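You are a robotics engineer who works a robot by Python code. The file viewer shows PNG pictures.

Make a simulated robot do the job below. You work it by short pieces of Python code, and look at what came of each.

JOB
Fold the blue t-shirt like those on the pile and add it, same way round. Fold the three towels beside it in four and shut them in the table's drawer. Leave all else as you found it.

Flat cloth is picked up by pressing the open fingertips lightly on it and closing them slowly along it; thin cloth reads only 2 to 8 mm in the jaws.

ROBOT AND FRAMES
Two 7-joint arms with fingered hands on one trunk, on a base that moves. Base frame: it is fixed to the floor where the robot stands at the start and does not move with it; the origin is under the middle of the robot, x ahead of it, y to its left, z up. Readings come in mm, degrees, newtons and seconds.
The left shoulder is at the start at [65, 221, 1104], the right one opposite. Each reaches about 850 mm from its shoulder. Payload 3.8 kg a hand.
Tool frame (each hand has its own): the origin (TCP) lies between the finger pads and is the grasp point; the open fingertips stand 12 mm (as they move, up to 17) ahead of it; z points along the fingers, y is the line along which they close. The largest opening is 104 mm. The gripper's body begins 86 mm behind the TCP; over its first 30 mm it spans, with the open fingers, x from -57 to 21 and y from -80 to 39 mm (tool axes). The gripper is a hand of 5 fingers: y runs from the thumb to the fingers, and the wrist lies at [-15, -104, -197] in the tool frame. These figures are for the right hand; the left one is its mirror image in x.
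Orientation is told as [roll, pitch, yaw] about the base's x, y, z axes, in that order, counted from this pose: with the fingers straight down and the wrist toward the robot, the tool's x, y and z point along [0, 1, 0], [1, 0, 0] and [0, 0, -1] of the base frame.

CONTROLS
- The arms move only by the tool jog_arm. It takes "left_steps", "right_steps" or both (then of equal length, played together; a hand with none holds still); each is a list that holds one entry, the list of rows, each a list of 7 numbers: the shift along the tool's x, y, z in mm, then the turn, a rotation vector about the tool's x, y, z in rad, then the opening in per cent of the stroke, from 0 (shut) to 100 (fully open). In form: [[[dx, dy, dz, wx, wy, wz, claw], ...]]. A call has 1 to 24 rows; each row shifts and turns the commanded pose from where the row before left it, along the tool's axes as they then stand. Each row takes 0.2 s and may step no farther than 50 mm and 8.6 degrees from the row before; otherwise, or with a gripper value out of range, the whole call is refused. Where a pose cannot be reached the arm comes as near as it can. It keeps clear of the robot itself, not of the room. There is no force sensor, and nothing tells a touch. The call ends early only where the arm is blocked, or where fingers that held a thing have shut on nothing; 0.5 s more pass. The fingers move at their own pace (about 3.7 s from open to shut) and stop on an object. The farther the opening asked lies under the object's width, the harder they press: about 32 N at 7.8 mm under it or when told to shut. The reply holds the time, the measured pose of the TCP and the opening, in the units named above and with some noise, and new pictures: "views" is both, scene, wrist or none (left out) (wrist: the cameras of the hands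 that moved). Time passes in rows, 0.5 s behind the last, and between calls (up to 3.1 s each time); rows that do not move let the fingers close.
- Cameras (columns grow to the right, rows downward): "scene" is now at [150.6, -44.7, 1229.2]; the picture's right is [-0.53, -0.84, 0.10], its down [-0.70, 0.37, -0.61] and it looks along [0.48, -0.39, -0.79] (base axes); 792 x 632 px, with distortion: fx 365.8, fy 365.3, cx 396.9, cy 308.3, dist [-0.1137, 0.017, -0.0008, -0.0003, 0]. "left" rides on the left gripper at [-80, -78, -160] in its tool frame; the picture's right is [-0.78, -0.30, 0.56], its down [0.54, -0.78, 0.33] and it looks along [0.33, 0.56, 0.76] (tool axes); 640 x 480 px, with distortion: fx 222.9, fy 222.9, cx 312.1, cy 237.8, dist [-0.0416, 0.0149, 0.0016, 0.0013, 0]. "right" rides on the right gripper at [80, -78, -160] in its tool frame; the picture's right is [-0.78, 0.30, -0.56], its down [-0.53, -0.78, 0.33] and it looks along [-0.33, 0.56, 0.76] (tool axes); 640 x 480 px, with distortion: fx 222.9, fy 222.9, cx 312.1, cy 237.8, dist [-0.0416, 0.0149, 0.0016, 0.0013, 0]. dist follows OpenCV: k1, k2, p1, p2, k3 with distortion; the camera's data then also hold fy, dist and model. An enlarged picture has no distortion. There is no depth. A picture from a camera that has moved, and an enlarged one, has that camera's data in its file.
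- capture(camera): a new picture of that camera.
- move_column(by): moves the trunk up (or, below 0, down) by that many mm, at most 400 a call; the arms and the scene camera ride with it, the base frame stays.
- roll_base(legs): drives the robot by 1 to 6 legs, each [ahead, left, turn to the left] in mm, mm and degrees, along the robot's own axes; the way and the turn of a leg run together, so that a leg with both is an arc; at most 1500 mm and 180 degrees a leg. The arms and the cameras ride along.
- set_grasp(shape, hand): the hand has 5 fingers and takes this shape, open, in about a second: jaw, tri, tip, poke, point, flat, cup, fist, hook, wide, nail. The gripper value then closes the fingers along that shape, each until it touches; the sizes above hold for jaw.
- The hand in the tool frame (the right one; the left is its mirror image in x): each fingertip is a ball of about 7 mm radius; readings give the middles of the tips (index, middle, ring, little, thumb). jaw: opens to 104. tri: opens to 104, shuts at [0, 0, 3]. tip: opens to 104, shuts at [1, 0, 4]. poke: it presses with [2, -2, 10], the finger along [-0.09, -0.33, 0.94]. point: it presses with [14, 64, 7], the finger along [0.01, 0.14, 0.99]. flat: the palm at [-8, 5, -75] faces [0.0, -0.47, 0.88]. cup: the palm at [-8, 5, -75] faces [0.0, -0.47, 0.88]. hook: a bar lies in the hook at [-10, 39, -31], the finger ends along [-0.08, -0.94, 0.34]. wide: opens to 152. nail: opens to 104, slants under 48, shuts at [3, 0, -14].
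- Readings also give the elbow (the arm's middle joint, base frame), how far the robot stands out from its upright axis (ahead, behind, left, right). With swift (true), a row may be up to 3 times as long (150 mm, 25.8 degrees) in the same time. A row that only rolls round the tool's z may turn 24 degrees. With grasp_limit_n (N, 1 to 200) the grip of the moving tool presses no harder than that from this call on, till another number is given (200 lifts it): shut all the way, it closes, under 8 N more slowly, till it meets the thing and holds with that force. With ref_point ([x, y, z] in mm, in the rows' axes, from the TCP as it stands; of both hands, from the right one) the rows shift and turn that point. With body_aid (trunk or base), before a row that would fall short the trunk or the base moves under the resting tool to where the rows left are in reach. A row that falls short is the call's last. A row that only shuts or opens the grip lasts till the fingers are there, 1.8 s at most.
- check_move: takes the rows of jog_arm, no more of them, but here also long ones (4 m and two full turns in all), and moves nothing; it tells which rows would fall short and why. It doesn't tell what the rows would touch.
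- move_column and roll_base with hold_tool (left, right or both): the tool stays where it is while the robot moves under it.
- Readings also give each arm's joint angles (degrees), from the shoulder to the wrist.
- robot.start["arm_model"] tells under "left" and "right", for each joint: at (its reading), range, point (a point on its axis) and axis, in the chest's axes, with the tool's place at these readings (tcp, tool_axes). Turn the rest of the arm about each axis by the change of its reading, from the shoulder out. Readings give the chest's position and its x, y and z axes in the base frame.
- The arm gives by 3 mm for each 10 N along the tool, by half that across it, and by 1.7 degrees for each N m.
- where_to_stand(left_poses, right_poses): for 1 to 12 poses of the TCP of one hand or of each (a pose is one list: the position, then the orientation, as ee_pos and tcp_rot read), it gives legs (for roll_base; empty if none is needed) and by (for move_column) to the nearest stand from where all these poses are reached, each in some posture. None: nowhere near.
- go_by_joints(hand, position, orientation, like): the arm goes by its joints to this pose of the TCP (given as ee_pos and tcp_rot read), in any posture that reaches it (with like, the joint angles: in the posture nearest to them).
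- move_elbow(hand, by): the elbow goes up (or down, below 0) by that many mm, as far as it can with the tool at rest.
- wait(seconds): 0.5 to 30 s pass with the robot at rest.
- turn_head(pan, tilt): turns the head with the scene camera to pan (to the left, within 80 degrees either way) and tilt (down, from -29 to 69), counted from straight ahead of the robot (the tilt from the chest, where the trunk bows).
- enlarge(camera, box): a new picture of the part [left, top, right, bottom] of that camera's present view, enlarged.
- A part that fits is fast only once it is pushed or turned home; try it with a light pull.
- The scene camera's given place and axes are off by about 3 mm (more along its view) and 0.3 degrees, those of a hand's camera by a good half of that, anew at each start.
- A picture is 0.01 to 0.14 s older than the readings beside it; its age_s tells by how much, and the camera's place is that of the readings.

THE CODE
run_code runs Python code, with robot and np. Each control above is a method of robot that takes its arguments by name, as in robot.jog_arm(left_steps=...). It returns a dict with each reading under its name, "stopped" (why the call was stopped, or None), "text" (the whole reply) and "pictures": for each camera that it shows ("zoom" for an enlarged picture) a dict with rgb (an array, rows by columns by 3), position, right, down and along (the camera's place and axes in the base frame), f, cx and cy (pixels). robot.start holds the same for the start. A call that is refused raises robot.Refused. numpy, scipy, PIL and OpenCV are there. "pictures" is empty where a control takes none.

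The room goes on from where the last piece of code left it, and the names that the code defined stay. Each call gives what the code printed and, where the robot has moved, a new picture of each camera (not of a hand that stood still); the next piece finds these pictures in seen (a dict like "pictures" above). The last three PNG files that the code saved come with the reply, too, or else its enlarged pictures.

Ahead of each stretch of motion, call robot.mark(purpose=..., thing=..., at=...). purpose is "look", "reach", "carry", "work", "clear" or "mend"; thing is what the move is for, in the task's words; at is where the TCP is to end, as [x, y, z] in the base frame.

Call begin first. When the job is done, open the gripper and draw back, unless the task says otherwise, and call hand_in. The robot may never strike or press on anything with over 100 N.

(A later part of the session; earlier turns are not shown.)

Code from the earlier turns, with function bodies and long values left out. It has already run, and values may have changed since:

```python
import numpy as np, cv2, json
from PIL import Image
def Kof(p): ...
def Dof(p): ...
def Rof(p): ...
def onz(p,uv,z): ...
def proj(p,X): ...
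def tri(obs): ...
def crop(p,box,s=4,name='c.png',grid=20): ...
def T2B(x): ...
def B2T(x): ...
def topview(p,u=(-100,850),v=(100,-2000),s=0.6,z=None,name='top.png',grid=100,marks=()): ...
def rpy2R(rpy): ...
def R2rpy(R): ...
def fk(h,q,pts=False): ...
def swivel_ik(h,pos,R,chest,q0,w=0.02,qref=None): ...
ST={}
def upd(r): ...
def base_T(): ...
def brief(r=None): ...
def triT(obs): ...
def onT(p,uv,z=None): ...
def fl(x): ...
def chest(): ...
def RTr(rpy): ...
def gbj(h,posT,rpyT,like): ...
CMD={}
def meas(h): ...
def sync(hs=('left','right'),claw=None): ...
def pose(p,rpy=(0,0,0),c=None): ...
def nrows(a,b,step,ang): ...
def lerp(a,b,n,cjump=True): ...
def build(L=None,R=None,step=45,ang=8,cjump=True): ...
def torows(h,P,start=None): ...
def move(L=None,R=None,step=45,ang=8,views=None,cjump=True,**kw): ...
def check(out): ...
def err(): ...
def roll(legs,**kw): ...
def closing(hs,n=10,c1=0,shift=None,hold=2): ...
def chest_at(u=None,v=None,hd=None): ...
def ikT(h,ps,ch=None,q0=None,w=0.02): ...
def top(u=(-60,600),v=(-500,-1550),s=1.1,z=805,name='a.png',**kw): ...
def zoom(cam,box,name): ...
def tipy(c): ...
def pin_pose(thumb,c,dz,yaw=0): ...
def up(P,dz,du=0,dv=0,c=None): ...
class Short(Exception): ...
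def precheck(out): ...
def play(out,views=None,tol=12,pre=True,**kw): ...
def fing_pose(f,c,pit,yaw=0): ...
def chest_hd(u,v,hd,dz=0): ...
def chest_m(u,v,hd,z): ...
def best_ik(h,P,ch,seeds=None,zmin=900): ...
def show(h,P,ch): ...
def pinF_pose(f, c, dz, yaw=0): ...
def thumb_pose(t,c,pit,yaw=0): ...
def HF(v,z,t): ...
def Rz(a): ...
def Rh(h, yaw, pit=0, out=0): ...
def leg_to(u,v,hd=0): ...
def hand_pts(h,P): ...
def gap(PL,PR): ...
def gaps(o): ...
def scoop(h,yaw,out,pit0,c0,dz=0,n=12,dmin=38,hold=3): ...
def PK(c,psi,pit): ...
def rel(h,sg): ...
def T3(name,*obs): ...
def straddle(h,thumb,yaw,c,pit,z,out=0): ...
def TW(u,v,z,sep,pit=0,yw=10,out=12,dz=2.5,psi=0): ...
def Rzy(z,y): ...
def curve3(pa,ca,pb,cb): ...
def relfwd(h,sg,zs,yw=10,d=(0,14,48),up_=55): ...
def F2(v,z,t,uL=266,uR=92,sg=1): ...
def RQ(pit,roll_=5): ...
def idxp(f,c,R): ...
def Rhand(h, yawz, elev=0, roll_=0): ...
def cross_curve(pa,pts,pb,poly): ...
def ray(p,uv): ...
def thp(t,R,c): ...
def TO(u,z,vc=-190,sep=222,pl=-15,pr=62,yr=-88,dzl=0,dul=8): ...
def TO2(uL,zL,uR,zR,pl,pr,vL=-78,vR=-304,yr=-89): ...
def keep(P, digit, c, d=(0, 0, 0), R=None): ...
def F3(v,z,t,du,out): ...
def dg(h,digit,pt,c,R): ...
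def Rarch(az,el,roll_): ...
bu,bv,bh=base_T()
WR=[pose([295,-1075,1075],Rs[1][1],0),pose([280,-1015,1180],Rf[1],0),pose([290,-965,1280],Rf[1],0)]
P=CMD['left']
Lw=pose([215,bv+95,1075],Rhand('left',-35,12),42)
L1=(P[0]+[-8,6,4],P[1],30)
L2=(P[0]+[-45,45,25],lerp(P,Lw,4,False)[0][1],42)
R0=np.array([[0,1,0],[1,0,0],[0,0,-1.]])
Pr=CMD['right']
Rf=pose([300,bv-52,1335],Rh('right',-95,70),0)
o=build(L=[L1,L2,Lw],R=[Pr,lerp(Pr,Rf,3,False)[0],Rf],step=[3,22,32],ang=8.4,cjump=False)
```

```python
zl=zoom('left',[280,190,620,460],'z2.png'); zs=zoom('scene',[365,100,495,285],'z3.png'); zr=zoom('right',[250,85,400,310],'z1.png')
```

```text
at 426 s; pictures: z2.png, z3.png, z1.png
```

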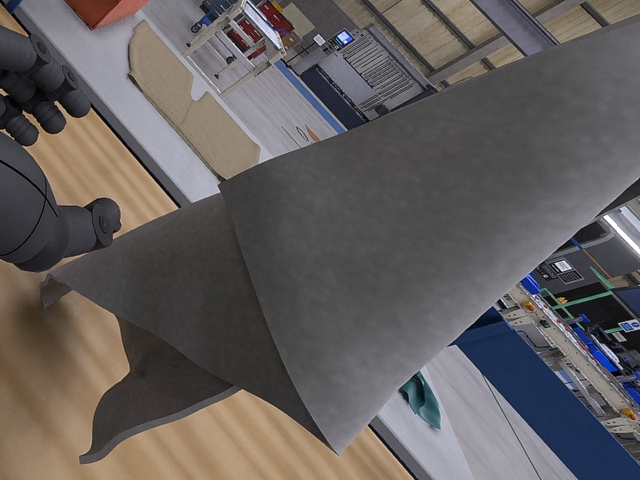

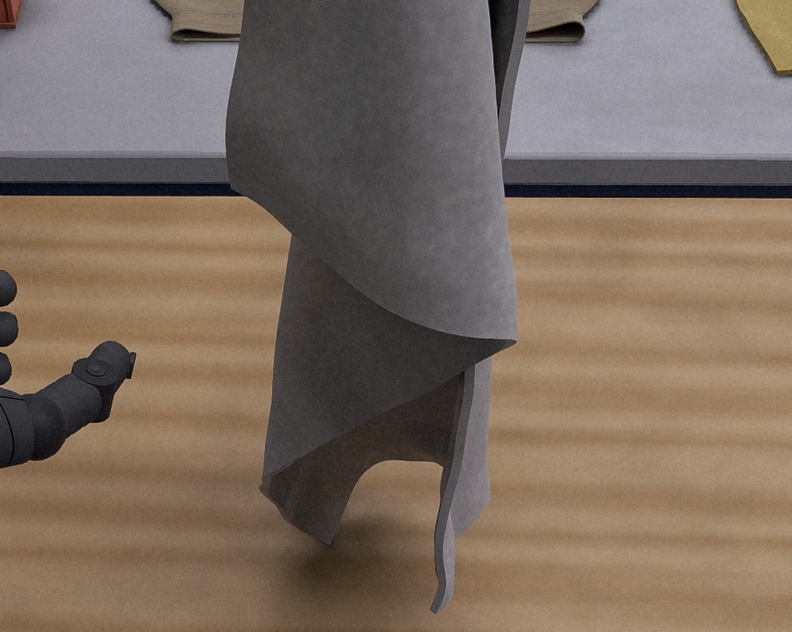

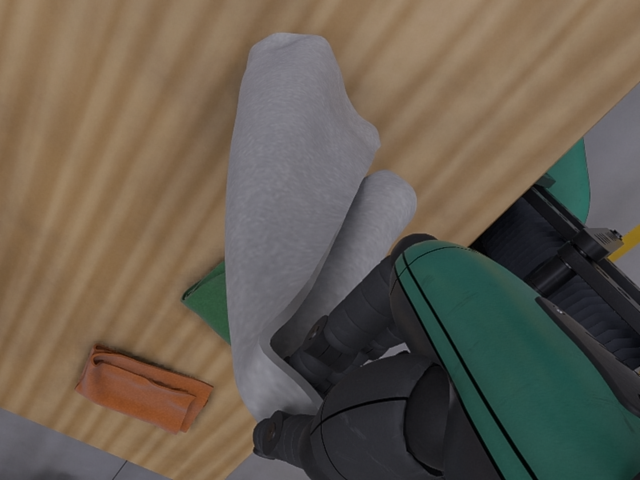

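```python
pin=meas('right')[0]
for nm,a,b in (('left pt',(231,187),(219,184)),('tip',(516,342),(337,455)),('low left',(261,488),(48,272)),('N?',(332,545),(43,308)),('C',(434,612),(80,462))):
    X=T3(nm,(zs,a),(zl,b)); print('   dist',np.linalg.norm(X-pin).round())
print('bottom edge'); curve3(zs,[(255,202),(290,232),(340,278),(400,317),(460,336)],zl,[(219,184),(232,220),(250,280),(275,345),(300,400),(337,455)])
print('second edge'); curve3(zs,[(470,368),(400,402),(330,442)],zl,[(337,455),(290,420),(235,388),(170,348),(110,312),(48,272)]);
```

```text
left pt [ 285.4 -853.5 1092.5] [1.8 1.8]
   dist 255.0
tip [ 215.  -963.2 1075.5] [0.8 0.8]
   dist 275.0
low left [ 319.7 -860.3  888.6] [3.4 3.4]
   dist 452.0
N? [ 352.  -903.4  808.2] [2.7 2.7]
   dist 530.0
C [ 221.8 -950.1  903. ] [0.9 0.9]
   dist 439.0
bottom edge
(255, 202) [223.2 195.7] [ 286.2 -862.4 1087.4] [0. 0.]
(290, 232) [236.1 233.6] [ 266.4 -876.8 1086.7] [0.2 0.2]
(340, 278) [255.9 295.4] [ 239.6 -896.2 1084.9] [0. 0.]
(400, 317) [286.1 369.4] [ 217.4 -918.4 1083.8] [0. 0.]
(460, 336) [323.1 434.3] [ 205.5 -940.  1084.5] [0. 0.]
second edge
(470, 368) [258.6 401.7] [ 237.7 -951.7 1043.5] [0.1 0.1]
(400, 402) [194.6 363.1] [ 243.9 -924.9 1020. ] [0.1 0.1]
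(330, 442) [128.1 322.9] [ 258.2 -895.9  984. ] [0.1 0.1]
at 426 s; pictures: none, as the robot has not moved
```

```python
ch=chest_at()
for yw,pt,p in ((-70,75,[290,bv-70,1335]),(-60,80,[280,bv-80,1335]),(-60,85,[260,bv-80,1335]),(-70,80,[260,bv-90,1335])):
    show('right',pose(p,Rh('right',yw,pt),0),ch)
for az in (-80,-95,-110,-125):
    for p in ([272,-872,1115],[240,-880,1115]):
        print(az,end='');show('left',pose(p,Rhand('left',az,8),45),ch)
```

```text
right [ 290. -949. 1335.] [  0.  75. -70.] margin 5 q [ 117.   18.  -92.   32.  139. -110.  101.] elb [   33. -1159.  1359.]
   right [ 280. -959. 1335.] [  0.  80. -60.] margin -36 q [ 120.   13. -117.   24.  164. -115.   86.] elb [   34. -1140.  1364.]
   right [ 260. -959. 1335.] [  0.  85. -60.] margin 0 q [ 113.   21.  -88.   34.  145. -115.   96.] elb [   36. -1175.  1340.]
   right [ 260. -969. 1335.] [  0.  80. -70.] margin 10 q [ 114.   31.  -85.   51.  140. -105.  108.] elb [   17. -1224.  1340.]
-80   left [ 272. -872. 1115.] [-82.   0.  10.] margin 30 q [ 35.  43. -42. 114.  38. -22. 100.] elb [ -96. -471. 1062.]
-80   left [ 240. -880. 1115.] [-82.   0.  10.] margin 23 q [ 29.  43. -39. 121.  31. -25. 105.] elb [-115. -469. 1050.]
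-95   left [ 272. -872. 1115.] [-82.   0.  -5.] margin 41 q [ 30.  30. -26. 103.  86. -39.  44.] elb [ -92. -522. 1023.]
-95   left [ 240. -880. 1115.] [-82.   0.  -5.] margin 33 q [ 42.  49. -49. 110.  95. -18.  51.] elb [ -87. -452. 1092.]
-110   left [ 272. -872. 1115.] [-82.   0. -20.] margin 48 q [ 38.  25. -25.  88. 103. -56.  25.] elb [ -57. -545. 1036.]
-110   left [ 240. -880. 1115.] [-82.   0. -20.] margin 47 q [ 32.  25. -23.  97.  99. -55.  29.] elb [ -79. -541. 1021.]
-125   left [ 272. -872. 1115.] [-82.   0. -35.] margin 39 q [ 48.  17. -23.  69. 108. -76.  14.] elb [ -16. -583. 1060.]
-125   left [ 240. -880. 1115.] [-82.   0. -35.] margin 42 q [ 41.  19. -23.  80. 107. -73.  18.] elb [ -38. -573. 1040.]
at 426 s; pictures: none, as the robot has not moved
```

```python
RG=Rhand('left',-122,8); pinG=np.array([270,-882,1113.])
gG=(pinG+RG@[0,-12,-3],RG,48); pG=(gG[0]+RG@[0,0,-62],RG,48); print(pG[0].round())
m=pose([262,-785,1102],Rhand('left',-80,10),48)
o=build(L=[m,pG],step=25,ang=8.4); print(len(o['left']),gaps(o),precheck(o)[1][:100])
robot.mark(purpose='reach',thing='grey towel',at=fl(T2B(gG[0])))
play(o); brief()
zl=zoom('left',[270,160,530,380],'z2.png'); zs=zoom('scene',[310,80,470,240],'z3.png')
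```

```text
[ 294. -821. 1122.]
12 [265, 260, 255, 249, 244, 239, 233, 226, 219, 213, 206, 200] every row is in reach
left fingertips at the last pose, as now bent (base frame): [[547.0, -943.0, 1
t 431.0 stopped None base(T) [-254.5 -878.6    0.3] chest z 1244.3
  left T [ 294.2 -822.  1121.7] rpyT [-81.9  -0.2 -31.9] open 48.6 q [  97.   37. -117.   65.   19.   60.  154.] elb [  16. -499. 1245.]
  right T [ 300.  -931.2 1335.3] rpyT [ -0.2  70.2 -95.2] open 0.0 q [109.  29. -68.  61. 114. -99. 139.] elb [   27. -1214.  1326.]
at 431 s; pictures: scene, left, z2.png, z3.png
```

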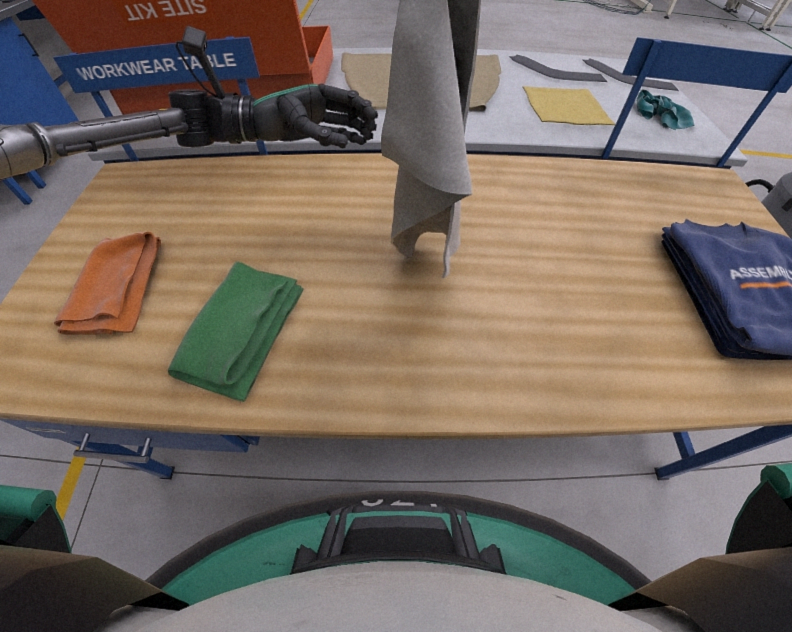

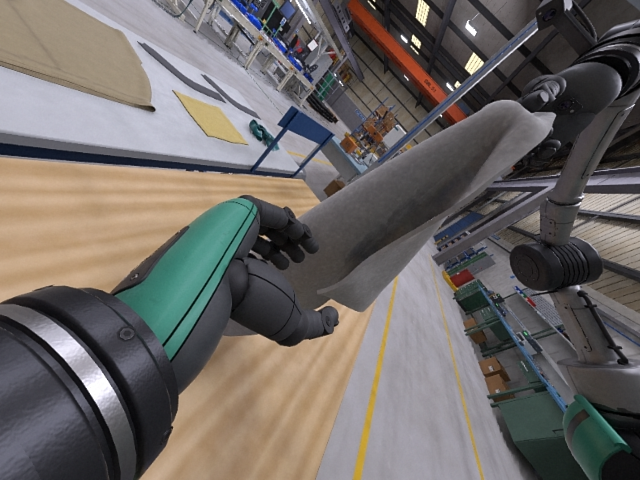

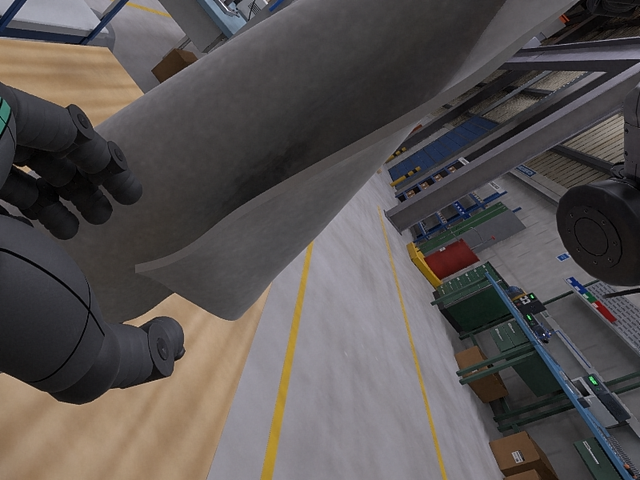

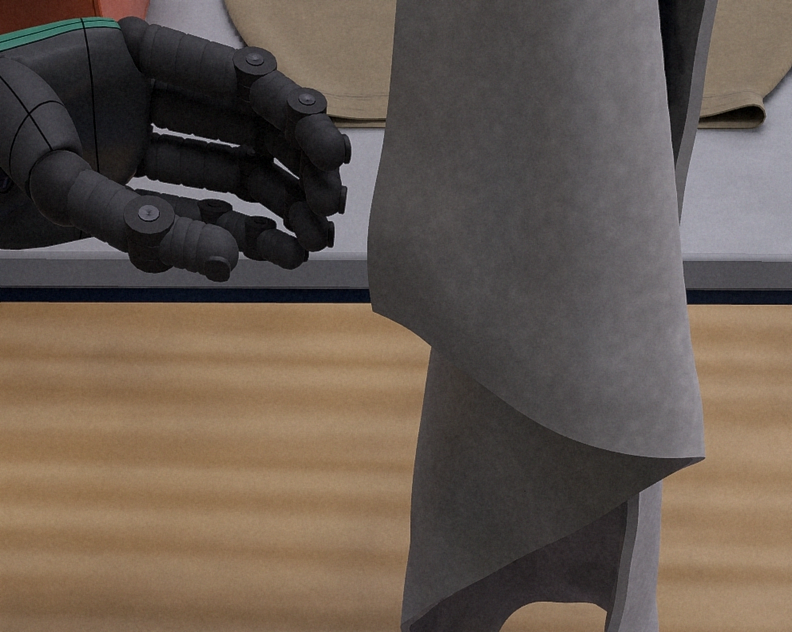

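```python
G=T3('G',(zs,(373,310)),(zl,(136,268)))
Eg=curve3(zs,[(369,270),(370,225),(380,165),(390,80)],zl,[(136,268),(175,255),(205,235),(235,210),(290,180),(350,150),(400,122),(460,75)])
Bg=curve3(zs,[(400,323),(430,345),(470,378),(540,427)],zl,[(136,268),(155,282),(180,295),(210,311),(235,320)])
p,R=meas('left'); print('G',R.T@(G-p)); print([(R.T@(q-p)).round() for q in Eg]); print([(R.T@(q-p)).round() for q in Bg])
print([proj(zs,T2B(p+R@t)).round() for t in ST['left_fingertips']])
```

```text
G [ 285.7 -858.  1091.5] [4.1 4.1]
(369, 270) [142.1 266. ] [ 287.3 -854.8 1101.3] [0.2 0.2]
(370, 225) [177.9 253. ] [ 282.5 -856.  1120.4] [0. 0.]
(380, 165) [211.9 229.3] [ 282.5 -859.8 1140.2] [0.3 0.3]
(390, 80) [261.7 195.4] [ 281.8 -863.7 1166.9] [0.1 0.1]
(400, 323) [210.1 311. ] [ 248.  -867.4 1107.9] [1.6 1.6]
(430, 345) [210.1 311. ] [ 245.1 -877.5 1102.1] [1.9 1.9]
(470, 378) [210.1 311. ] [ 240.8 -891.5 1093.7] [2.9 2.9]
(540, 427) [210.1 311. ] [ 234. -916. 1080.] [3.4 3.4]
G [25.  11.8 39. ]
[array([16., 11., 34.]), array([-4.,  8., 35.]), array([-24.,  10.,  35.]), array([-51.,  12.,  35.])]
[array([  5., -15.,  64.]), array([  9., -12.,  75.]), array([15., -9., 90.]), array([ 26.,  -2., 116.])]
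[array([[335., 148.]]), array([[332., 195.]]), array([[320., 233.]]), array([[296., 257.]]), array([[219., 251.]])]
at 431 s; pictures: none, as the robot has not moved
```

```python
P=CMD['left']
g1=(P[0]+RG@[-1,-1,34],RG,40); g2=(P[0]+RG@[-1,-7,62],RG,40)
move(L=[g1,g2],step=[18,12]); err()
zl=zoom('left',[270,190,430,350],'z2.png'); zs=zoom('scene',[330,80,490,240],'z3.png')
```

```text
left meas-cmd [ 0.5 -1.2 -0. ] deg [ 0.  -0.1  0. ] open 42.8 tips [[-6.2, 28.1, 4.3], [11.4, 28.9, 4.2], [27.8, 29.5, -0.1], [43.1, 30.4, -12.1], [0.0, -28.4, 3.6]]
  right meas-cmd [-0.  -0.8  0.2] deg [ 0.2  0.1 -0. ] open 0.0 tips [[2.4, 4.0, 4.2], [-11.4, 6.0, 4.4], [-28.4, -0.2, 0.8], [-43.3, 2.7, -11.7], [-3.6, -10.1, 3.5]]
at 434 s; pictures: scene, left, z2.png, z3.png
```

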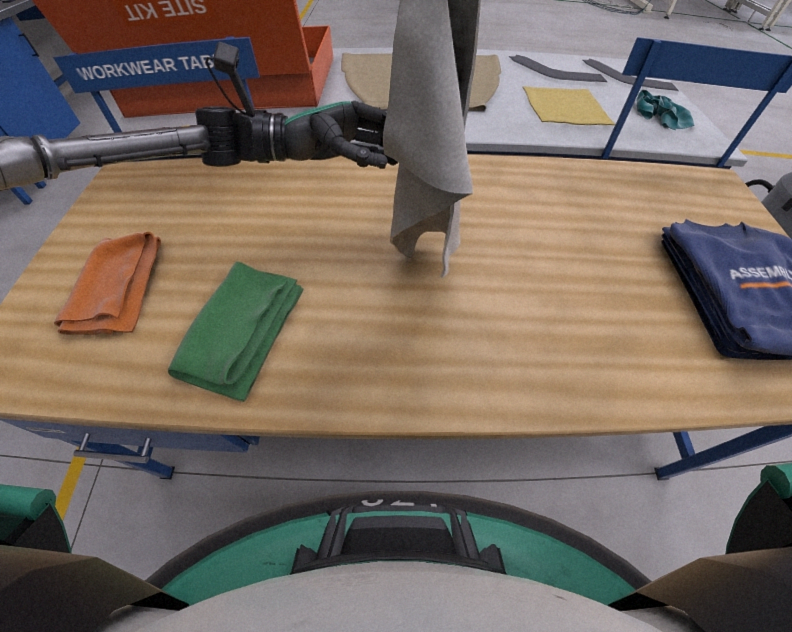

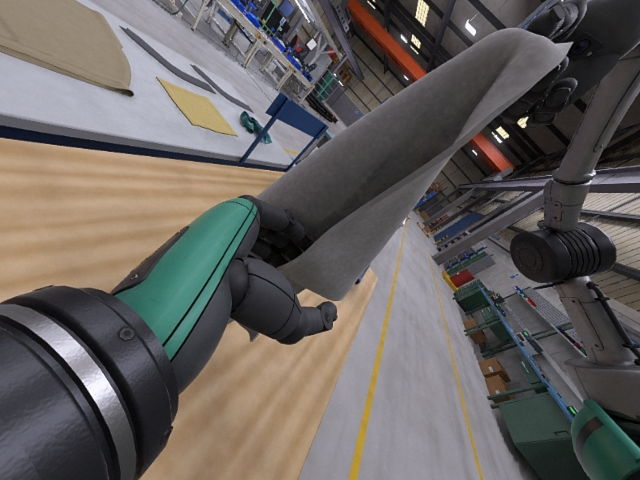

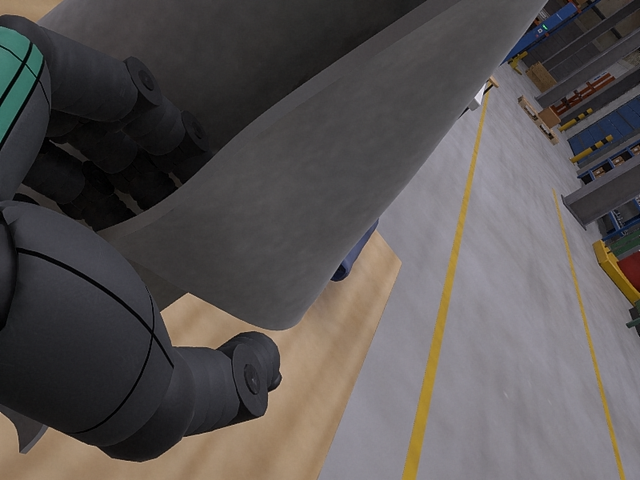

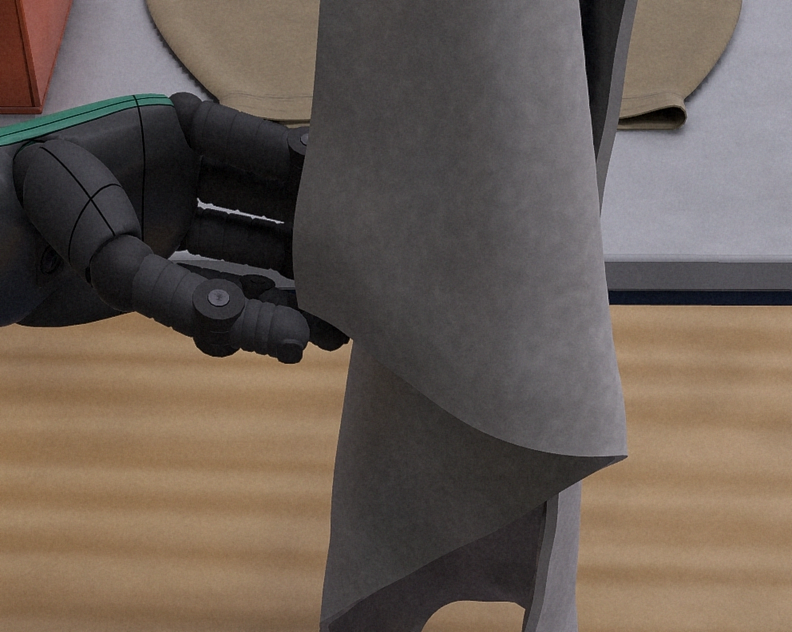

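```python
oc=closing(['left'],n=8,shift={'left':RG@[0,13,2]},hold=3)
play(oc,grasp_limit_n=15); err()
zl=zoom('left',[270,190,430,350],'z2.png')
vc=bv+2
Lf,Rf=TO(u=80,z=1345,vc=vc,sep=212,pl=-8,pr=65,yr=-92,dzl=-6,dul=8)
Ls=lerp(CMD['left'],Lf,10,False)
WL=[pose([268,bv+62,1175],Ls[3][1],0),pose([200,bv+100,1275],Ls[6][1],0),Lf]
WR=[pose([275,bv-78,1343],Rh('right',-94,68),0),pose([197,bv-98,1345],Rh('right',-93,66),0),Rf]
o=build(L=WL,R=WR,step=[24,30,24],ang=8); print(len(o['left']),gaps(o),[round(np.linalg.norm(a[0]-b[0])) for a,b in zip(o['left'],o['right'])]); print(precheck(o)[1][:500])
ikT('left',o['left'][::2],w=0.005);
```

```text
left meas-cmd [ 0.4 -0.7  0.5] deg [ 0.1 -0.1 -0. ] open 0.0 tips [[-6.2, 5.7, 4.2], [11.3, 3.1, 6.0], [27.9, -1.2, -0.9], [43.1, 1.8, -12.3], [-0.5, -11.3, 4.1]]
  right meas-cmd [ 0.1 -0.6  0.1] deg [ 0.2  0.  -0.1] open 0.0 tips [[2.4, 4.0, 4.2], [-11.4, 6.0, 4.4], [-28.4, -0.2, 0.8], [-43.3, 2.7, -11.7], [-3.6, -10.1, 3.5]]
15 [179, 176, 175, 178, 172, 169, 167, 169, 172, 171, 170, 170, 171, 172, 173] [222, 218, 217, 219, 212, 208, 206, 207, 210, 209, 208, 209, 209, 210, 212]
left hand would fall short: row 6, 7, 8, 9, 10, 11, 12, 13, 14, 15 (row 6: joint 3, 7 at its end (1 is at the shoulder); short by 13.0 mm and 2.0 degrees; another posture of the arm reaches the last pose; with body_aid the robot looks for a place from which the rows are in reach)
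left fingertips at the last pose, as now bent (base frame): [[366.0, -799.0, 1336.0], [373.0, -781.0, 1332.0], [379.0, -765.0, 1334.0], [389.0, -751.0, 1343.0], [357.0, -787.0, 1334.0]]
right fingertips at the last pose
left [ 266. -863. 1129.] [-75.   1. -29.] q [ 104.   41. -119.   82.   15.   44.  155.] err 0 0 elb [   3. -483. 1274.]
left [ 267. -832. 1160.] [-60.   1. -24.] q [ 123.   44. -130.   90.    5.   36.  164.] err 0 0 elb [ -28. -468. 1337.]
left [ 254. -809. 1195.] [-49.   0. -20.] q [ 143.   42. -145.   99.    2.   32.  170.] err 0 0 elb [ -68. -473. 1402.]
left [ 227. -794. 1235.] [-40.  -1. -17.] q [ 150.   46. -145.  102.   -4.   34.  170.] err 11 9 elb [ -95. -458. 1409.]
left [ 200. -779. 1275.] [-31.  -2. -14.] q [ 157.   47. -145.  101.  -10.   40.  170.] err 22 17 elb [-118. -454. 1421.]
left [ 163. -776. 1296.] [-24.  -4. -12.] q [ 163.   47. -145.  103.  -14.   44.  170.] err 31 25 elb [-139. -453. 1432.]
left [ 125. -773. 1318.] [-17.  -6. -10.] q [ 168.   45. -145.  103.  -15.   50.  170.] err 48 31 elb [-153. -461. 1447.]
left [  88. -771. 1339.] [-10.  -8.  -8.] q [ 168.   42. -143.   98.  -16.   59.  170.] err 76 37 elb [-151. -474. 1458.]
at 437 s; pictures: scene, left, z2.png
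```

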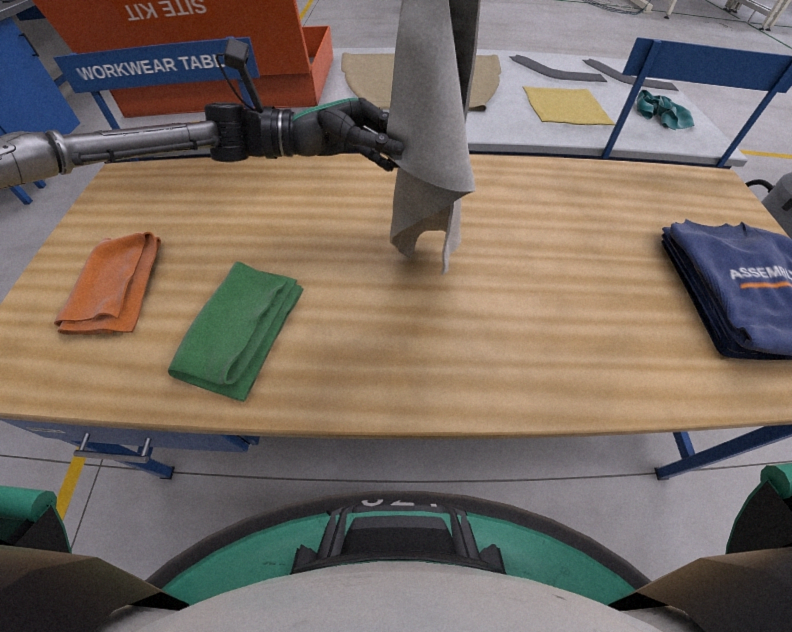

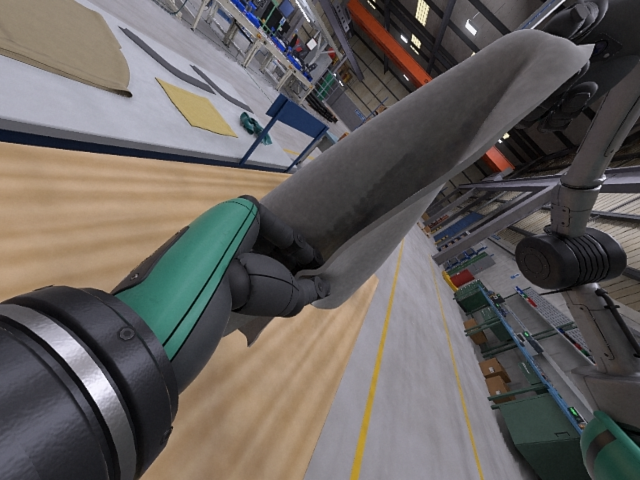

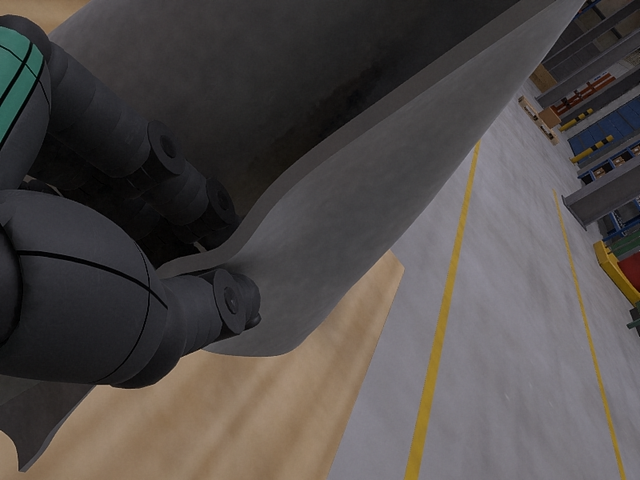

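```python
for az1,az2,e2 in ((-75,-58,25),(-70,-50,25),(-65,-45,20)):
    WL=[pose([264,bv+40,1150],Rhand('left',az1,10),0),pose([245,bv+85,1215],Rhand('left',az2,e2),0)]
    WL+=[pose([170,bv+106,1295],lerp(WL[1],Lf,10,False)[5][1],0),Lf]
    WR=[pose([292,bv-62,1340],Rh('right',-95,70),0),pose([258,bv-82,1343],Rh('right',-94,68),0),pose([168,bv-100,1345],Rh('right',-93,66),0),Rf]
    o=build(L=WL,R=WR,step=[24,28,30,24],ang=8.4); ok,t=precheck(o); print(len(o['left']),min(gaps(o)),[round(np.linalg.norm(a[0]-b[0])) for a,b in zip(o['left'],o['right'])]); print(t[:200])
    if ok: break
```

```text
18 170 [227, 224, 222, 220, 218, 217, 211, 209, 211, 208, 207, 207, 209, 212, 211, 211, 211, 212]
every row is in reach
left fingertips at the last pose, as now bent (base frame): [[365.0, -800.0, 1336.0], [372.0, -781.0, 1332.0], [379.0, -765.0, 1334.0], [389.0, -751.0, 1343.0], [357.0, -787.0, 1
at 438 s; pictures: scene
```

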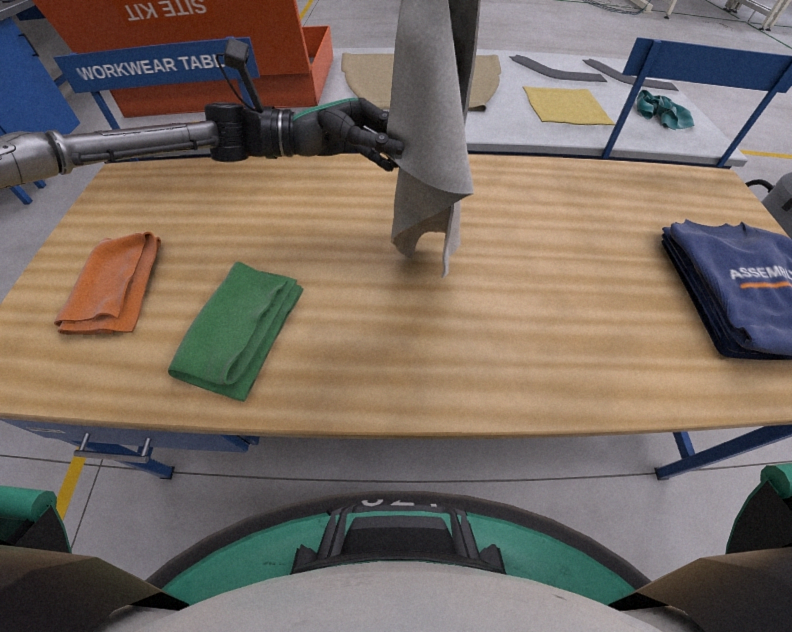

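```python
robot.mark(purpose='work',thing='grey towel',at=fl(T2B(Lf[0])))
play(o); brief()
```

```text
t 442.2 stopped None base(T) [-254.6 -878.6    0.3] chest z 1245.4
  left T [  86.8 -771.7 1338.8] rpyT [-10.1  -8.2  -7.8] open 0.0 q [ 108.   51.  -48.  126.   91. -102.   69.] elb [ -46. -442. 1315.]
  right T [  78.7 -984.1 1345.8] rpyT [  0.3  65.  -91.9] open 0.0 q [ 111.   59.  -59.  110.  131. -101.  162.] elb [  -68. -1334.  1311.]
at 442 s; pictures: scene, right, left
```

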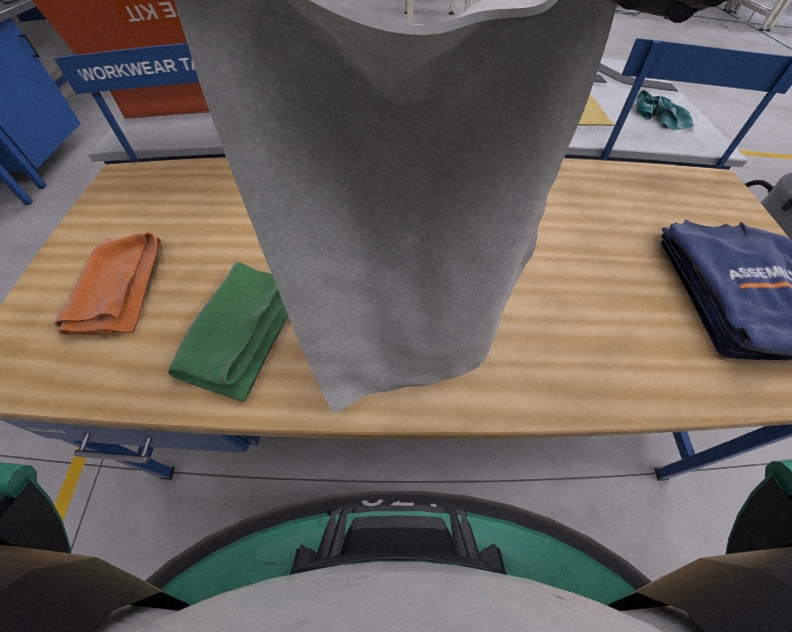

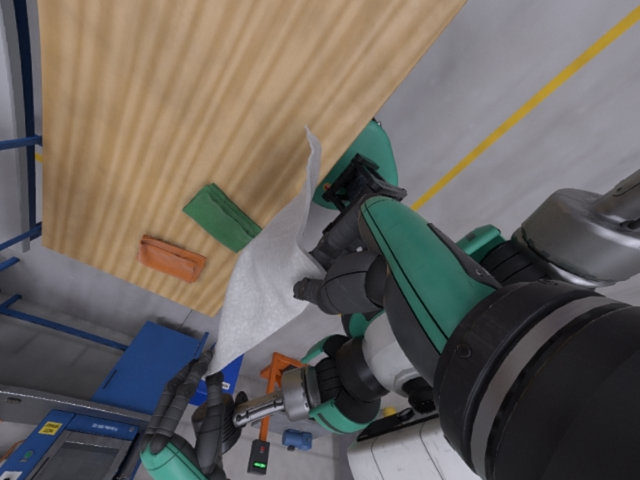

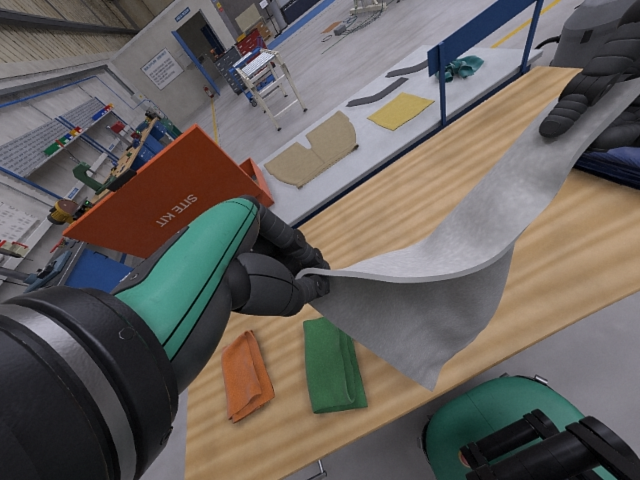

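```python
ps=robot.capture(camera='scene')['pictures']['scene']; Image.fromarray(ps['rgb']).save('s.png')
zr=zoom('right',[170,100,370,400],'z1.png')
zl=zoom('left',[280,60,640,410],'z2.png')
```

```text
at 446 s; pictures: s.png, z1.png, z2.png
```

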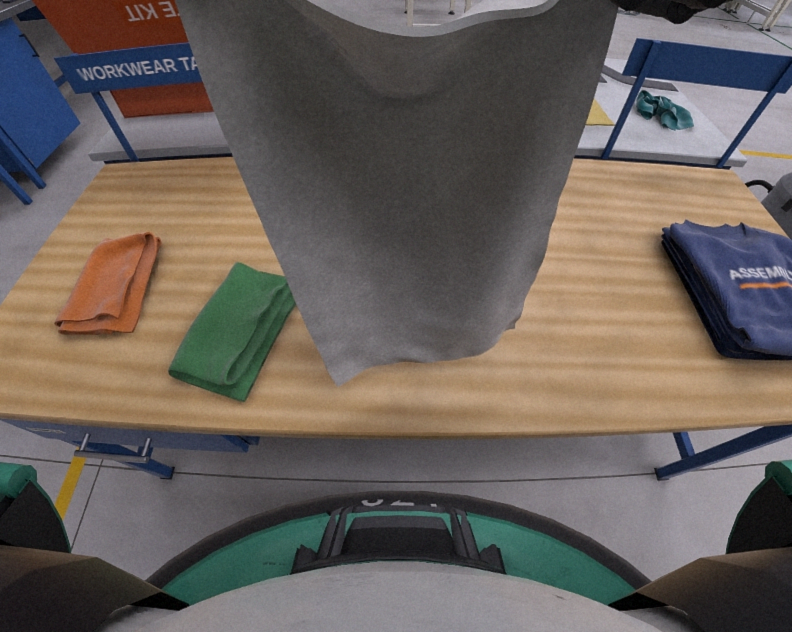

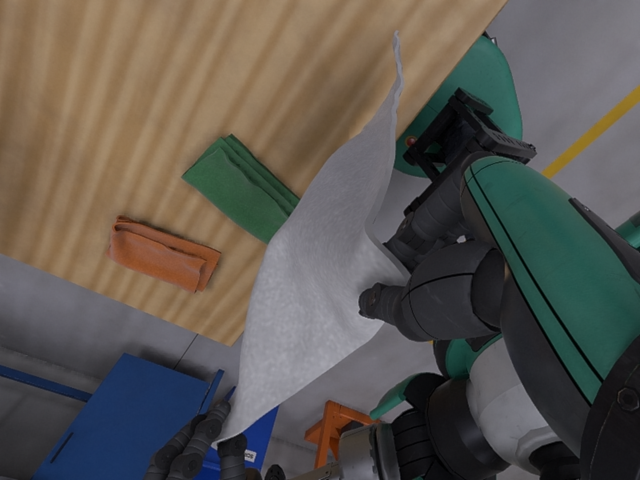

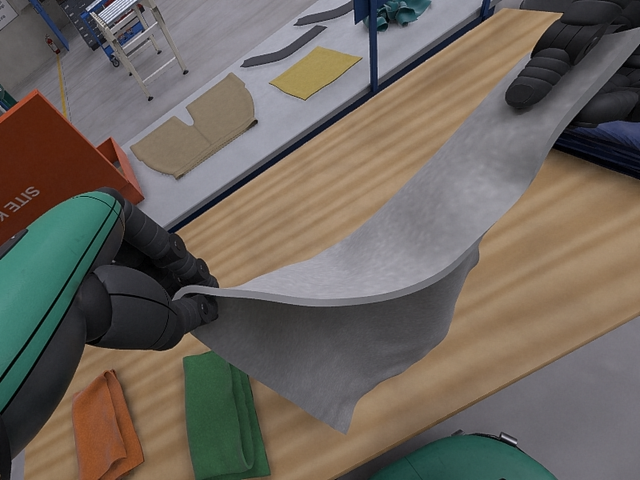

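```python
BL=T3('BL',(ps,(337,385)),(zl,(346,434)))
BR=T3('BR',(ps,(515,328)),(zr,(397,32)))
T3('BR',(ps,(515,328)),(zl,(478,262)))
Et=curve3(ps,[(320,8),(360,24),(415,35),(470,25),(540,12)],zl,[(178,292),(230,292),(300,301),(370,298),(430,280),(475,240),(520,195),(560,125)])
print(meas('left')[0],meas('right')[0])
T3('top L corner',(zr,(214,445)),(zl,(172,300)))
```

```text
BL [  28.  -793.1  917.7] [4.1 4.1]
BR [  125.2 -1050.2   908.8] [0.5 0.5]
BR [  100.7 -1053.7   985.2] [33.2 33.2]
(320, 8) [331.9 299.6] [  52.1 -838.  1316.6] [0.3 0.3]
(360, 24) [374.2 296.7] [  42.6 -858.  1311.7] [0.2 0.2]
(415, 35) [426.  281.2] [  36.  -884.4 1309. ] [0.4 0.4]
(470, 25) [464.4 249.4] [  38.6 -909.7 1313. ] [0.2 0.2]
(540, 12) [511.4 203.6] [  44.3 -942.5 1318.4] [0.3 0.3]
[  86.8 -771.7 1338.8] [  78.7 -984.1 1345.8]
top L corner [  85.9 -759.4 1356.3] [0.9 0.9]
at 446 s; pictures: none, as the robot has not moved
```

```python
vc=bv+2
Lf,Rf=TO(u=68,z=1278,vc=vc,sep=232,pl=-8,pr=62,yr=-90,dzl=-4,dul=22)
o=build(L=[Lf],R=[Rf],step=12); print(len(o['left']),precheck(o)[1][:200])
play(o); brief()
zr=zoom('right',[170,100,370,400],'z1.png')
zl=zoom('left',[280,60,640,410],'z2.png')
```

```text
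6 every row is in reach
left fingertips at the last pose, as now bent (base frame): [[372.0, -792.0, 1271.0], [377.0, -773.0, 1267.0], [385.0, -757.0, 1269.0], [395.0, -743.0, 1278.0], [365.0, -780.0, 1
t 449.7 stopped None base(T) [-254.5 -878.6    0.3] chest z 1245.7
  left T [  89.6 -761.6 1273.1] rpyT [-10.2  -8.2  -7.7] open 0.0 q [100.  60. -50. 136.  87. -94.  70.] elb [ -73. -413. 1283.]
  right T [  68.3 -993.  1278.3] rpyT [ -0.3  62.2 -90.3] open 0.0 q [106.  66. -62. 121. 128. -97. 157.] elb [  -95. -1355.  1288.]
at 450 s; pictures: scene, right, left, z1.png, z2.png
```

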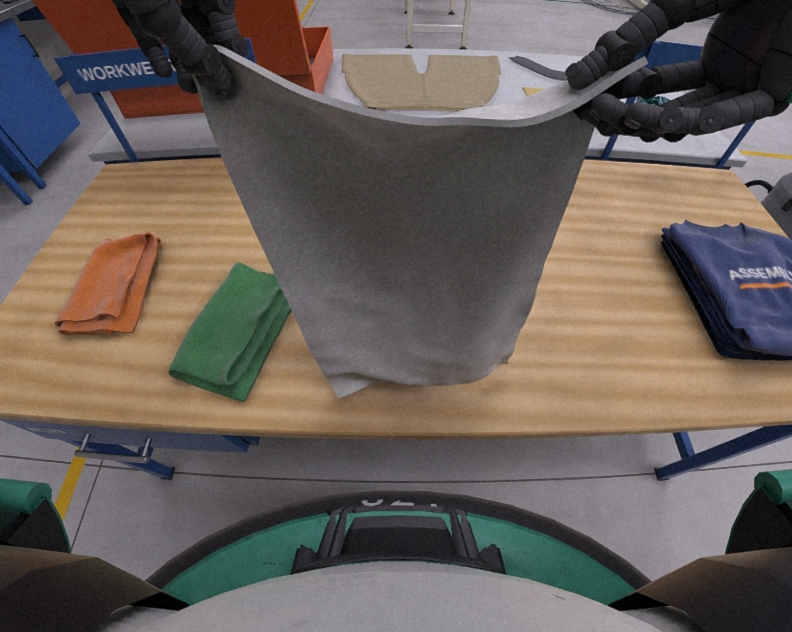

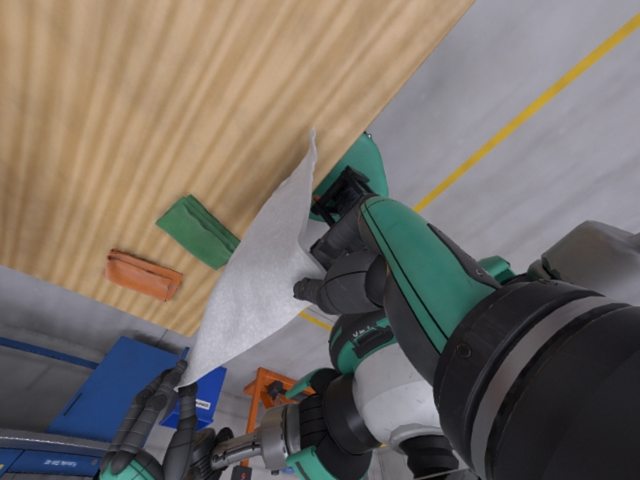

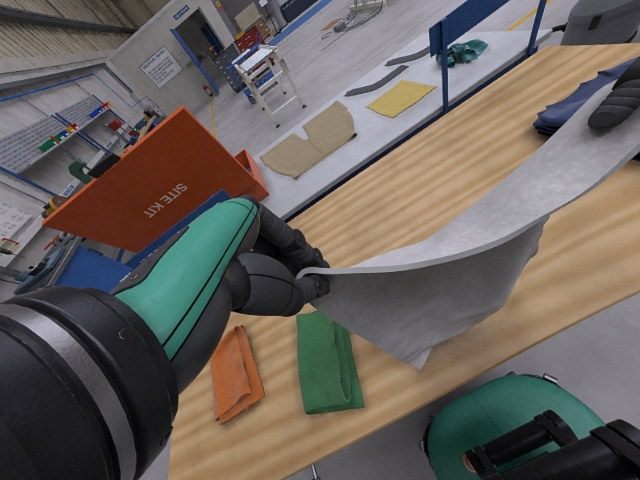

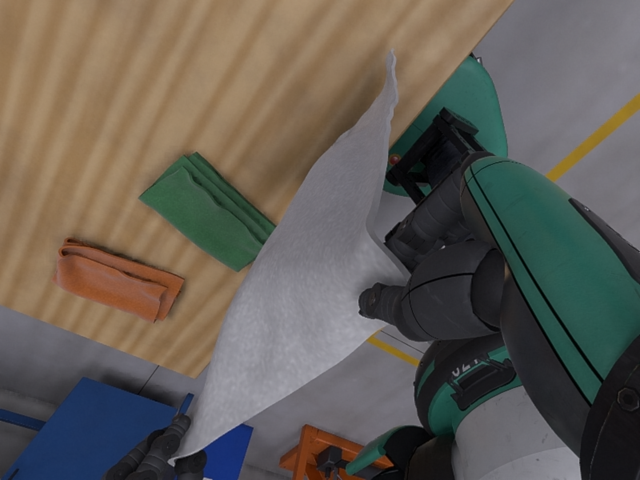

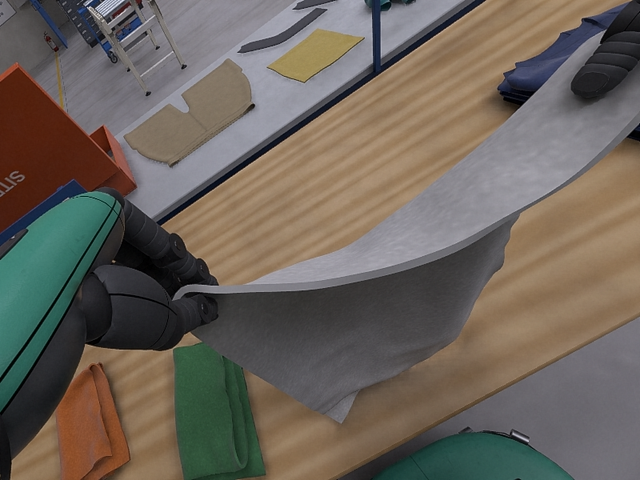

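```python
zs=zoom('scene',[300,290,550,430],'z3.png')
zl=zoom('left',[380,200,560,385],'z2.png')
ps=robot.capture(camera='scene')['pictures']['scene']
```

```text
at 452 s; pictures: z3.png, z2.png
```

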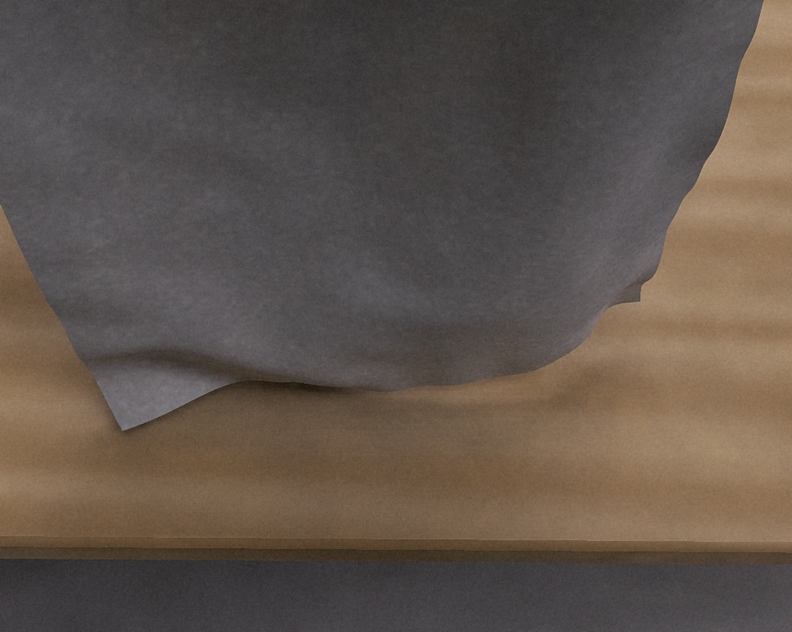

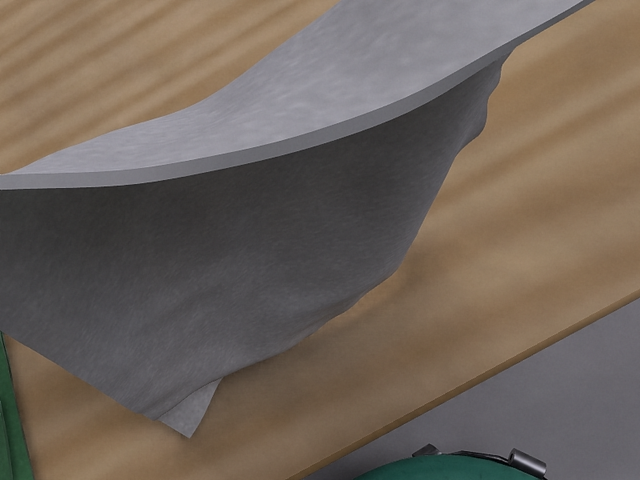

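```python
zr=zoom('right',[250,110,350,230],'z1.png')
BL=T3('BL',(zs,(123,430)),(zl,(190,437)))
T3('notch',(zs,(245,381)),(zl,(220,380)))
curve3(zs,[(330,388),(420,388),(500,376),(565,356)],zl,[(220,380),(280,352),(330,320),(365,295),(396,270),(420,228),(455,160)]);
```

```text
BL [  46.  -784.1  826.5] [1.1 1.1]
notch [  73.2 -838.6  819.8] [6.6 6.6]
(330, 388) [283.2 350. ] [  63.7 -888.4  840.4] [0.1 0.1]
(420, 388) [328.  321.3] [  66.4 -933.5  834.5] [0.2 0.2]
(500, 376) [371.1 290.1] [  68.  -972.7  847.2] [0.5 0.5]
(565, 356) [401.  261.3] [   73.1 -1002.7   859.5] [0. 0.]
at 452 s; pictures: z1.png
```

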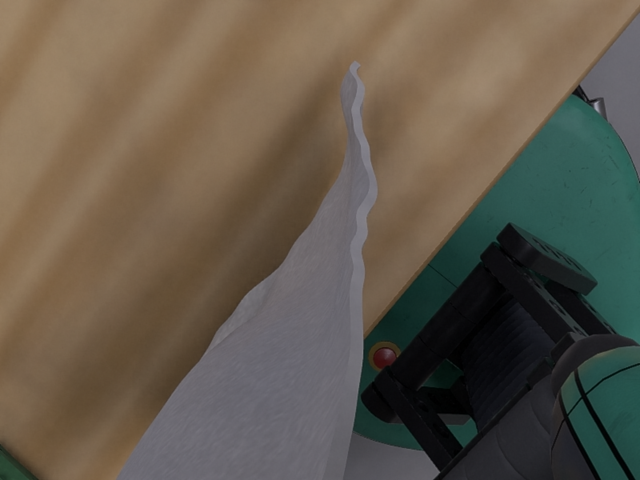

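```python
pts=[(82,1266,-8,28,22),(124,1234,-10,30,22),(187,1176,-13,30,20),(260,1102,-16,30,18),(335,1018,-18,30,16)]
W=[TO(u=u,z=z,pl=pl,pr=63,yr=-90,dzl=dz,dul=du,vc=vc,sep=238) for u,z,pl,dz,du in pts]
o=build(L=[w[0] for w in W],R=[w[1] for w in W],step=[14,26,32,34,30]); print(len(o['left']))
robot.mark(purpose='work',thing='grey towel',at=fl(T2B(W[-1][0][0])))
play(o); brief()
ps=top(u=(0,520),v=(-620,-1180),s=1.5,z=809,grid=50)
zs=zoom('scene',[270,130,550,410],'z3.png')
```

```text
16
t 456.2 stopped None base(T) [-254.5 -878.6    0.3] chest z 1244.5
  left T [ 351.3 -759.1 1048.3] rpyT [-10.  -18.1  -8.2] open 0.0 q [ 73.  49. -73. 102.  42. -50.  56.] elb [ -29. -454. 1178.]
  right T [ 334.2 -995.8 1018.1] rpyT [  0.2  63.  -90. ] open 0.0 q [ 82.  38. -78.  67. 103. -79. 116.] elb [   16. -1253.  1200.]
at 457 s; pictures: scene, right, left, a.png, z3.png
```

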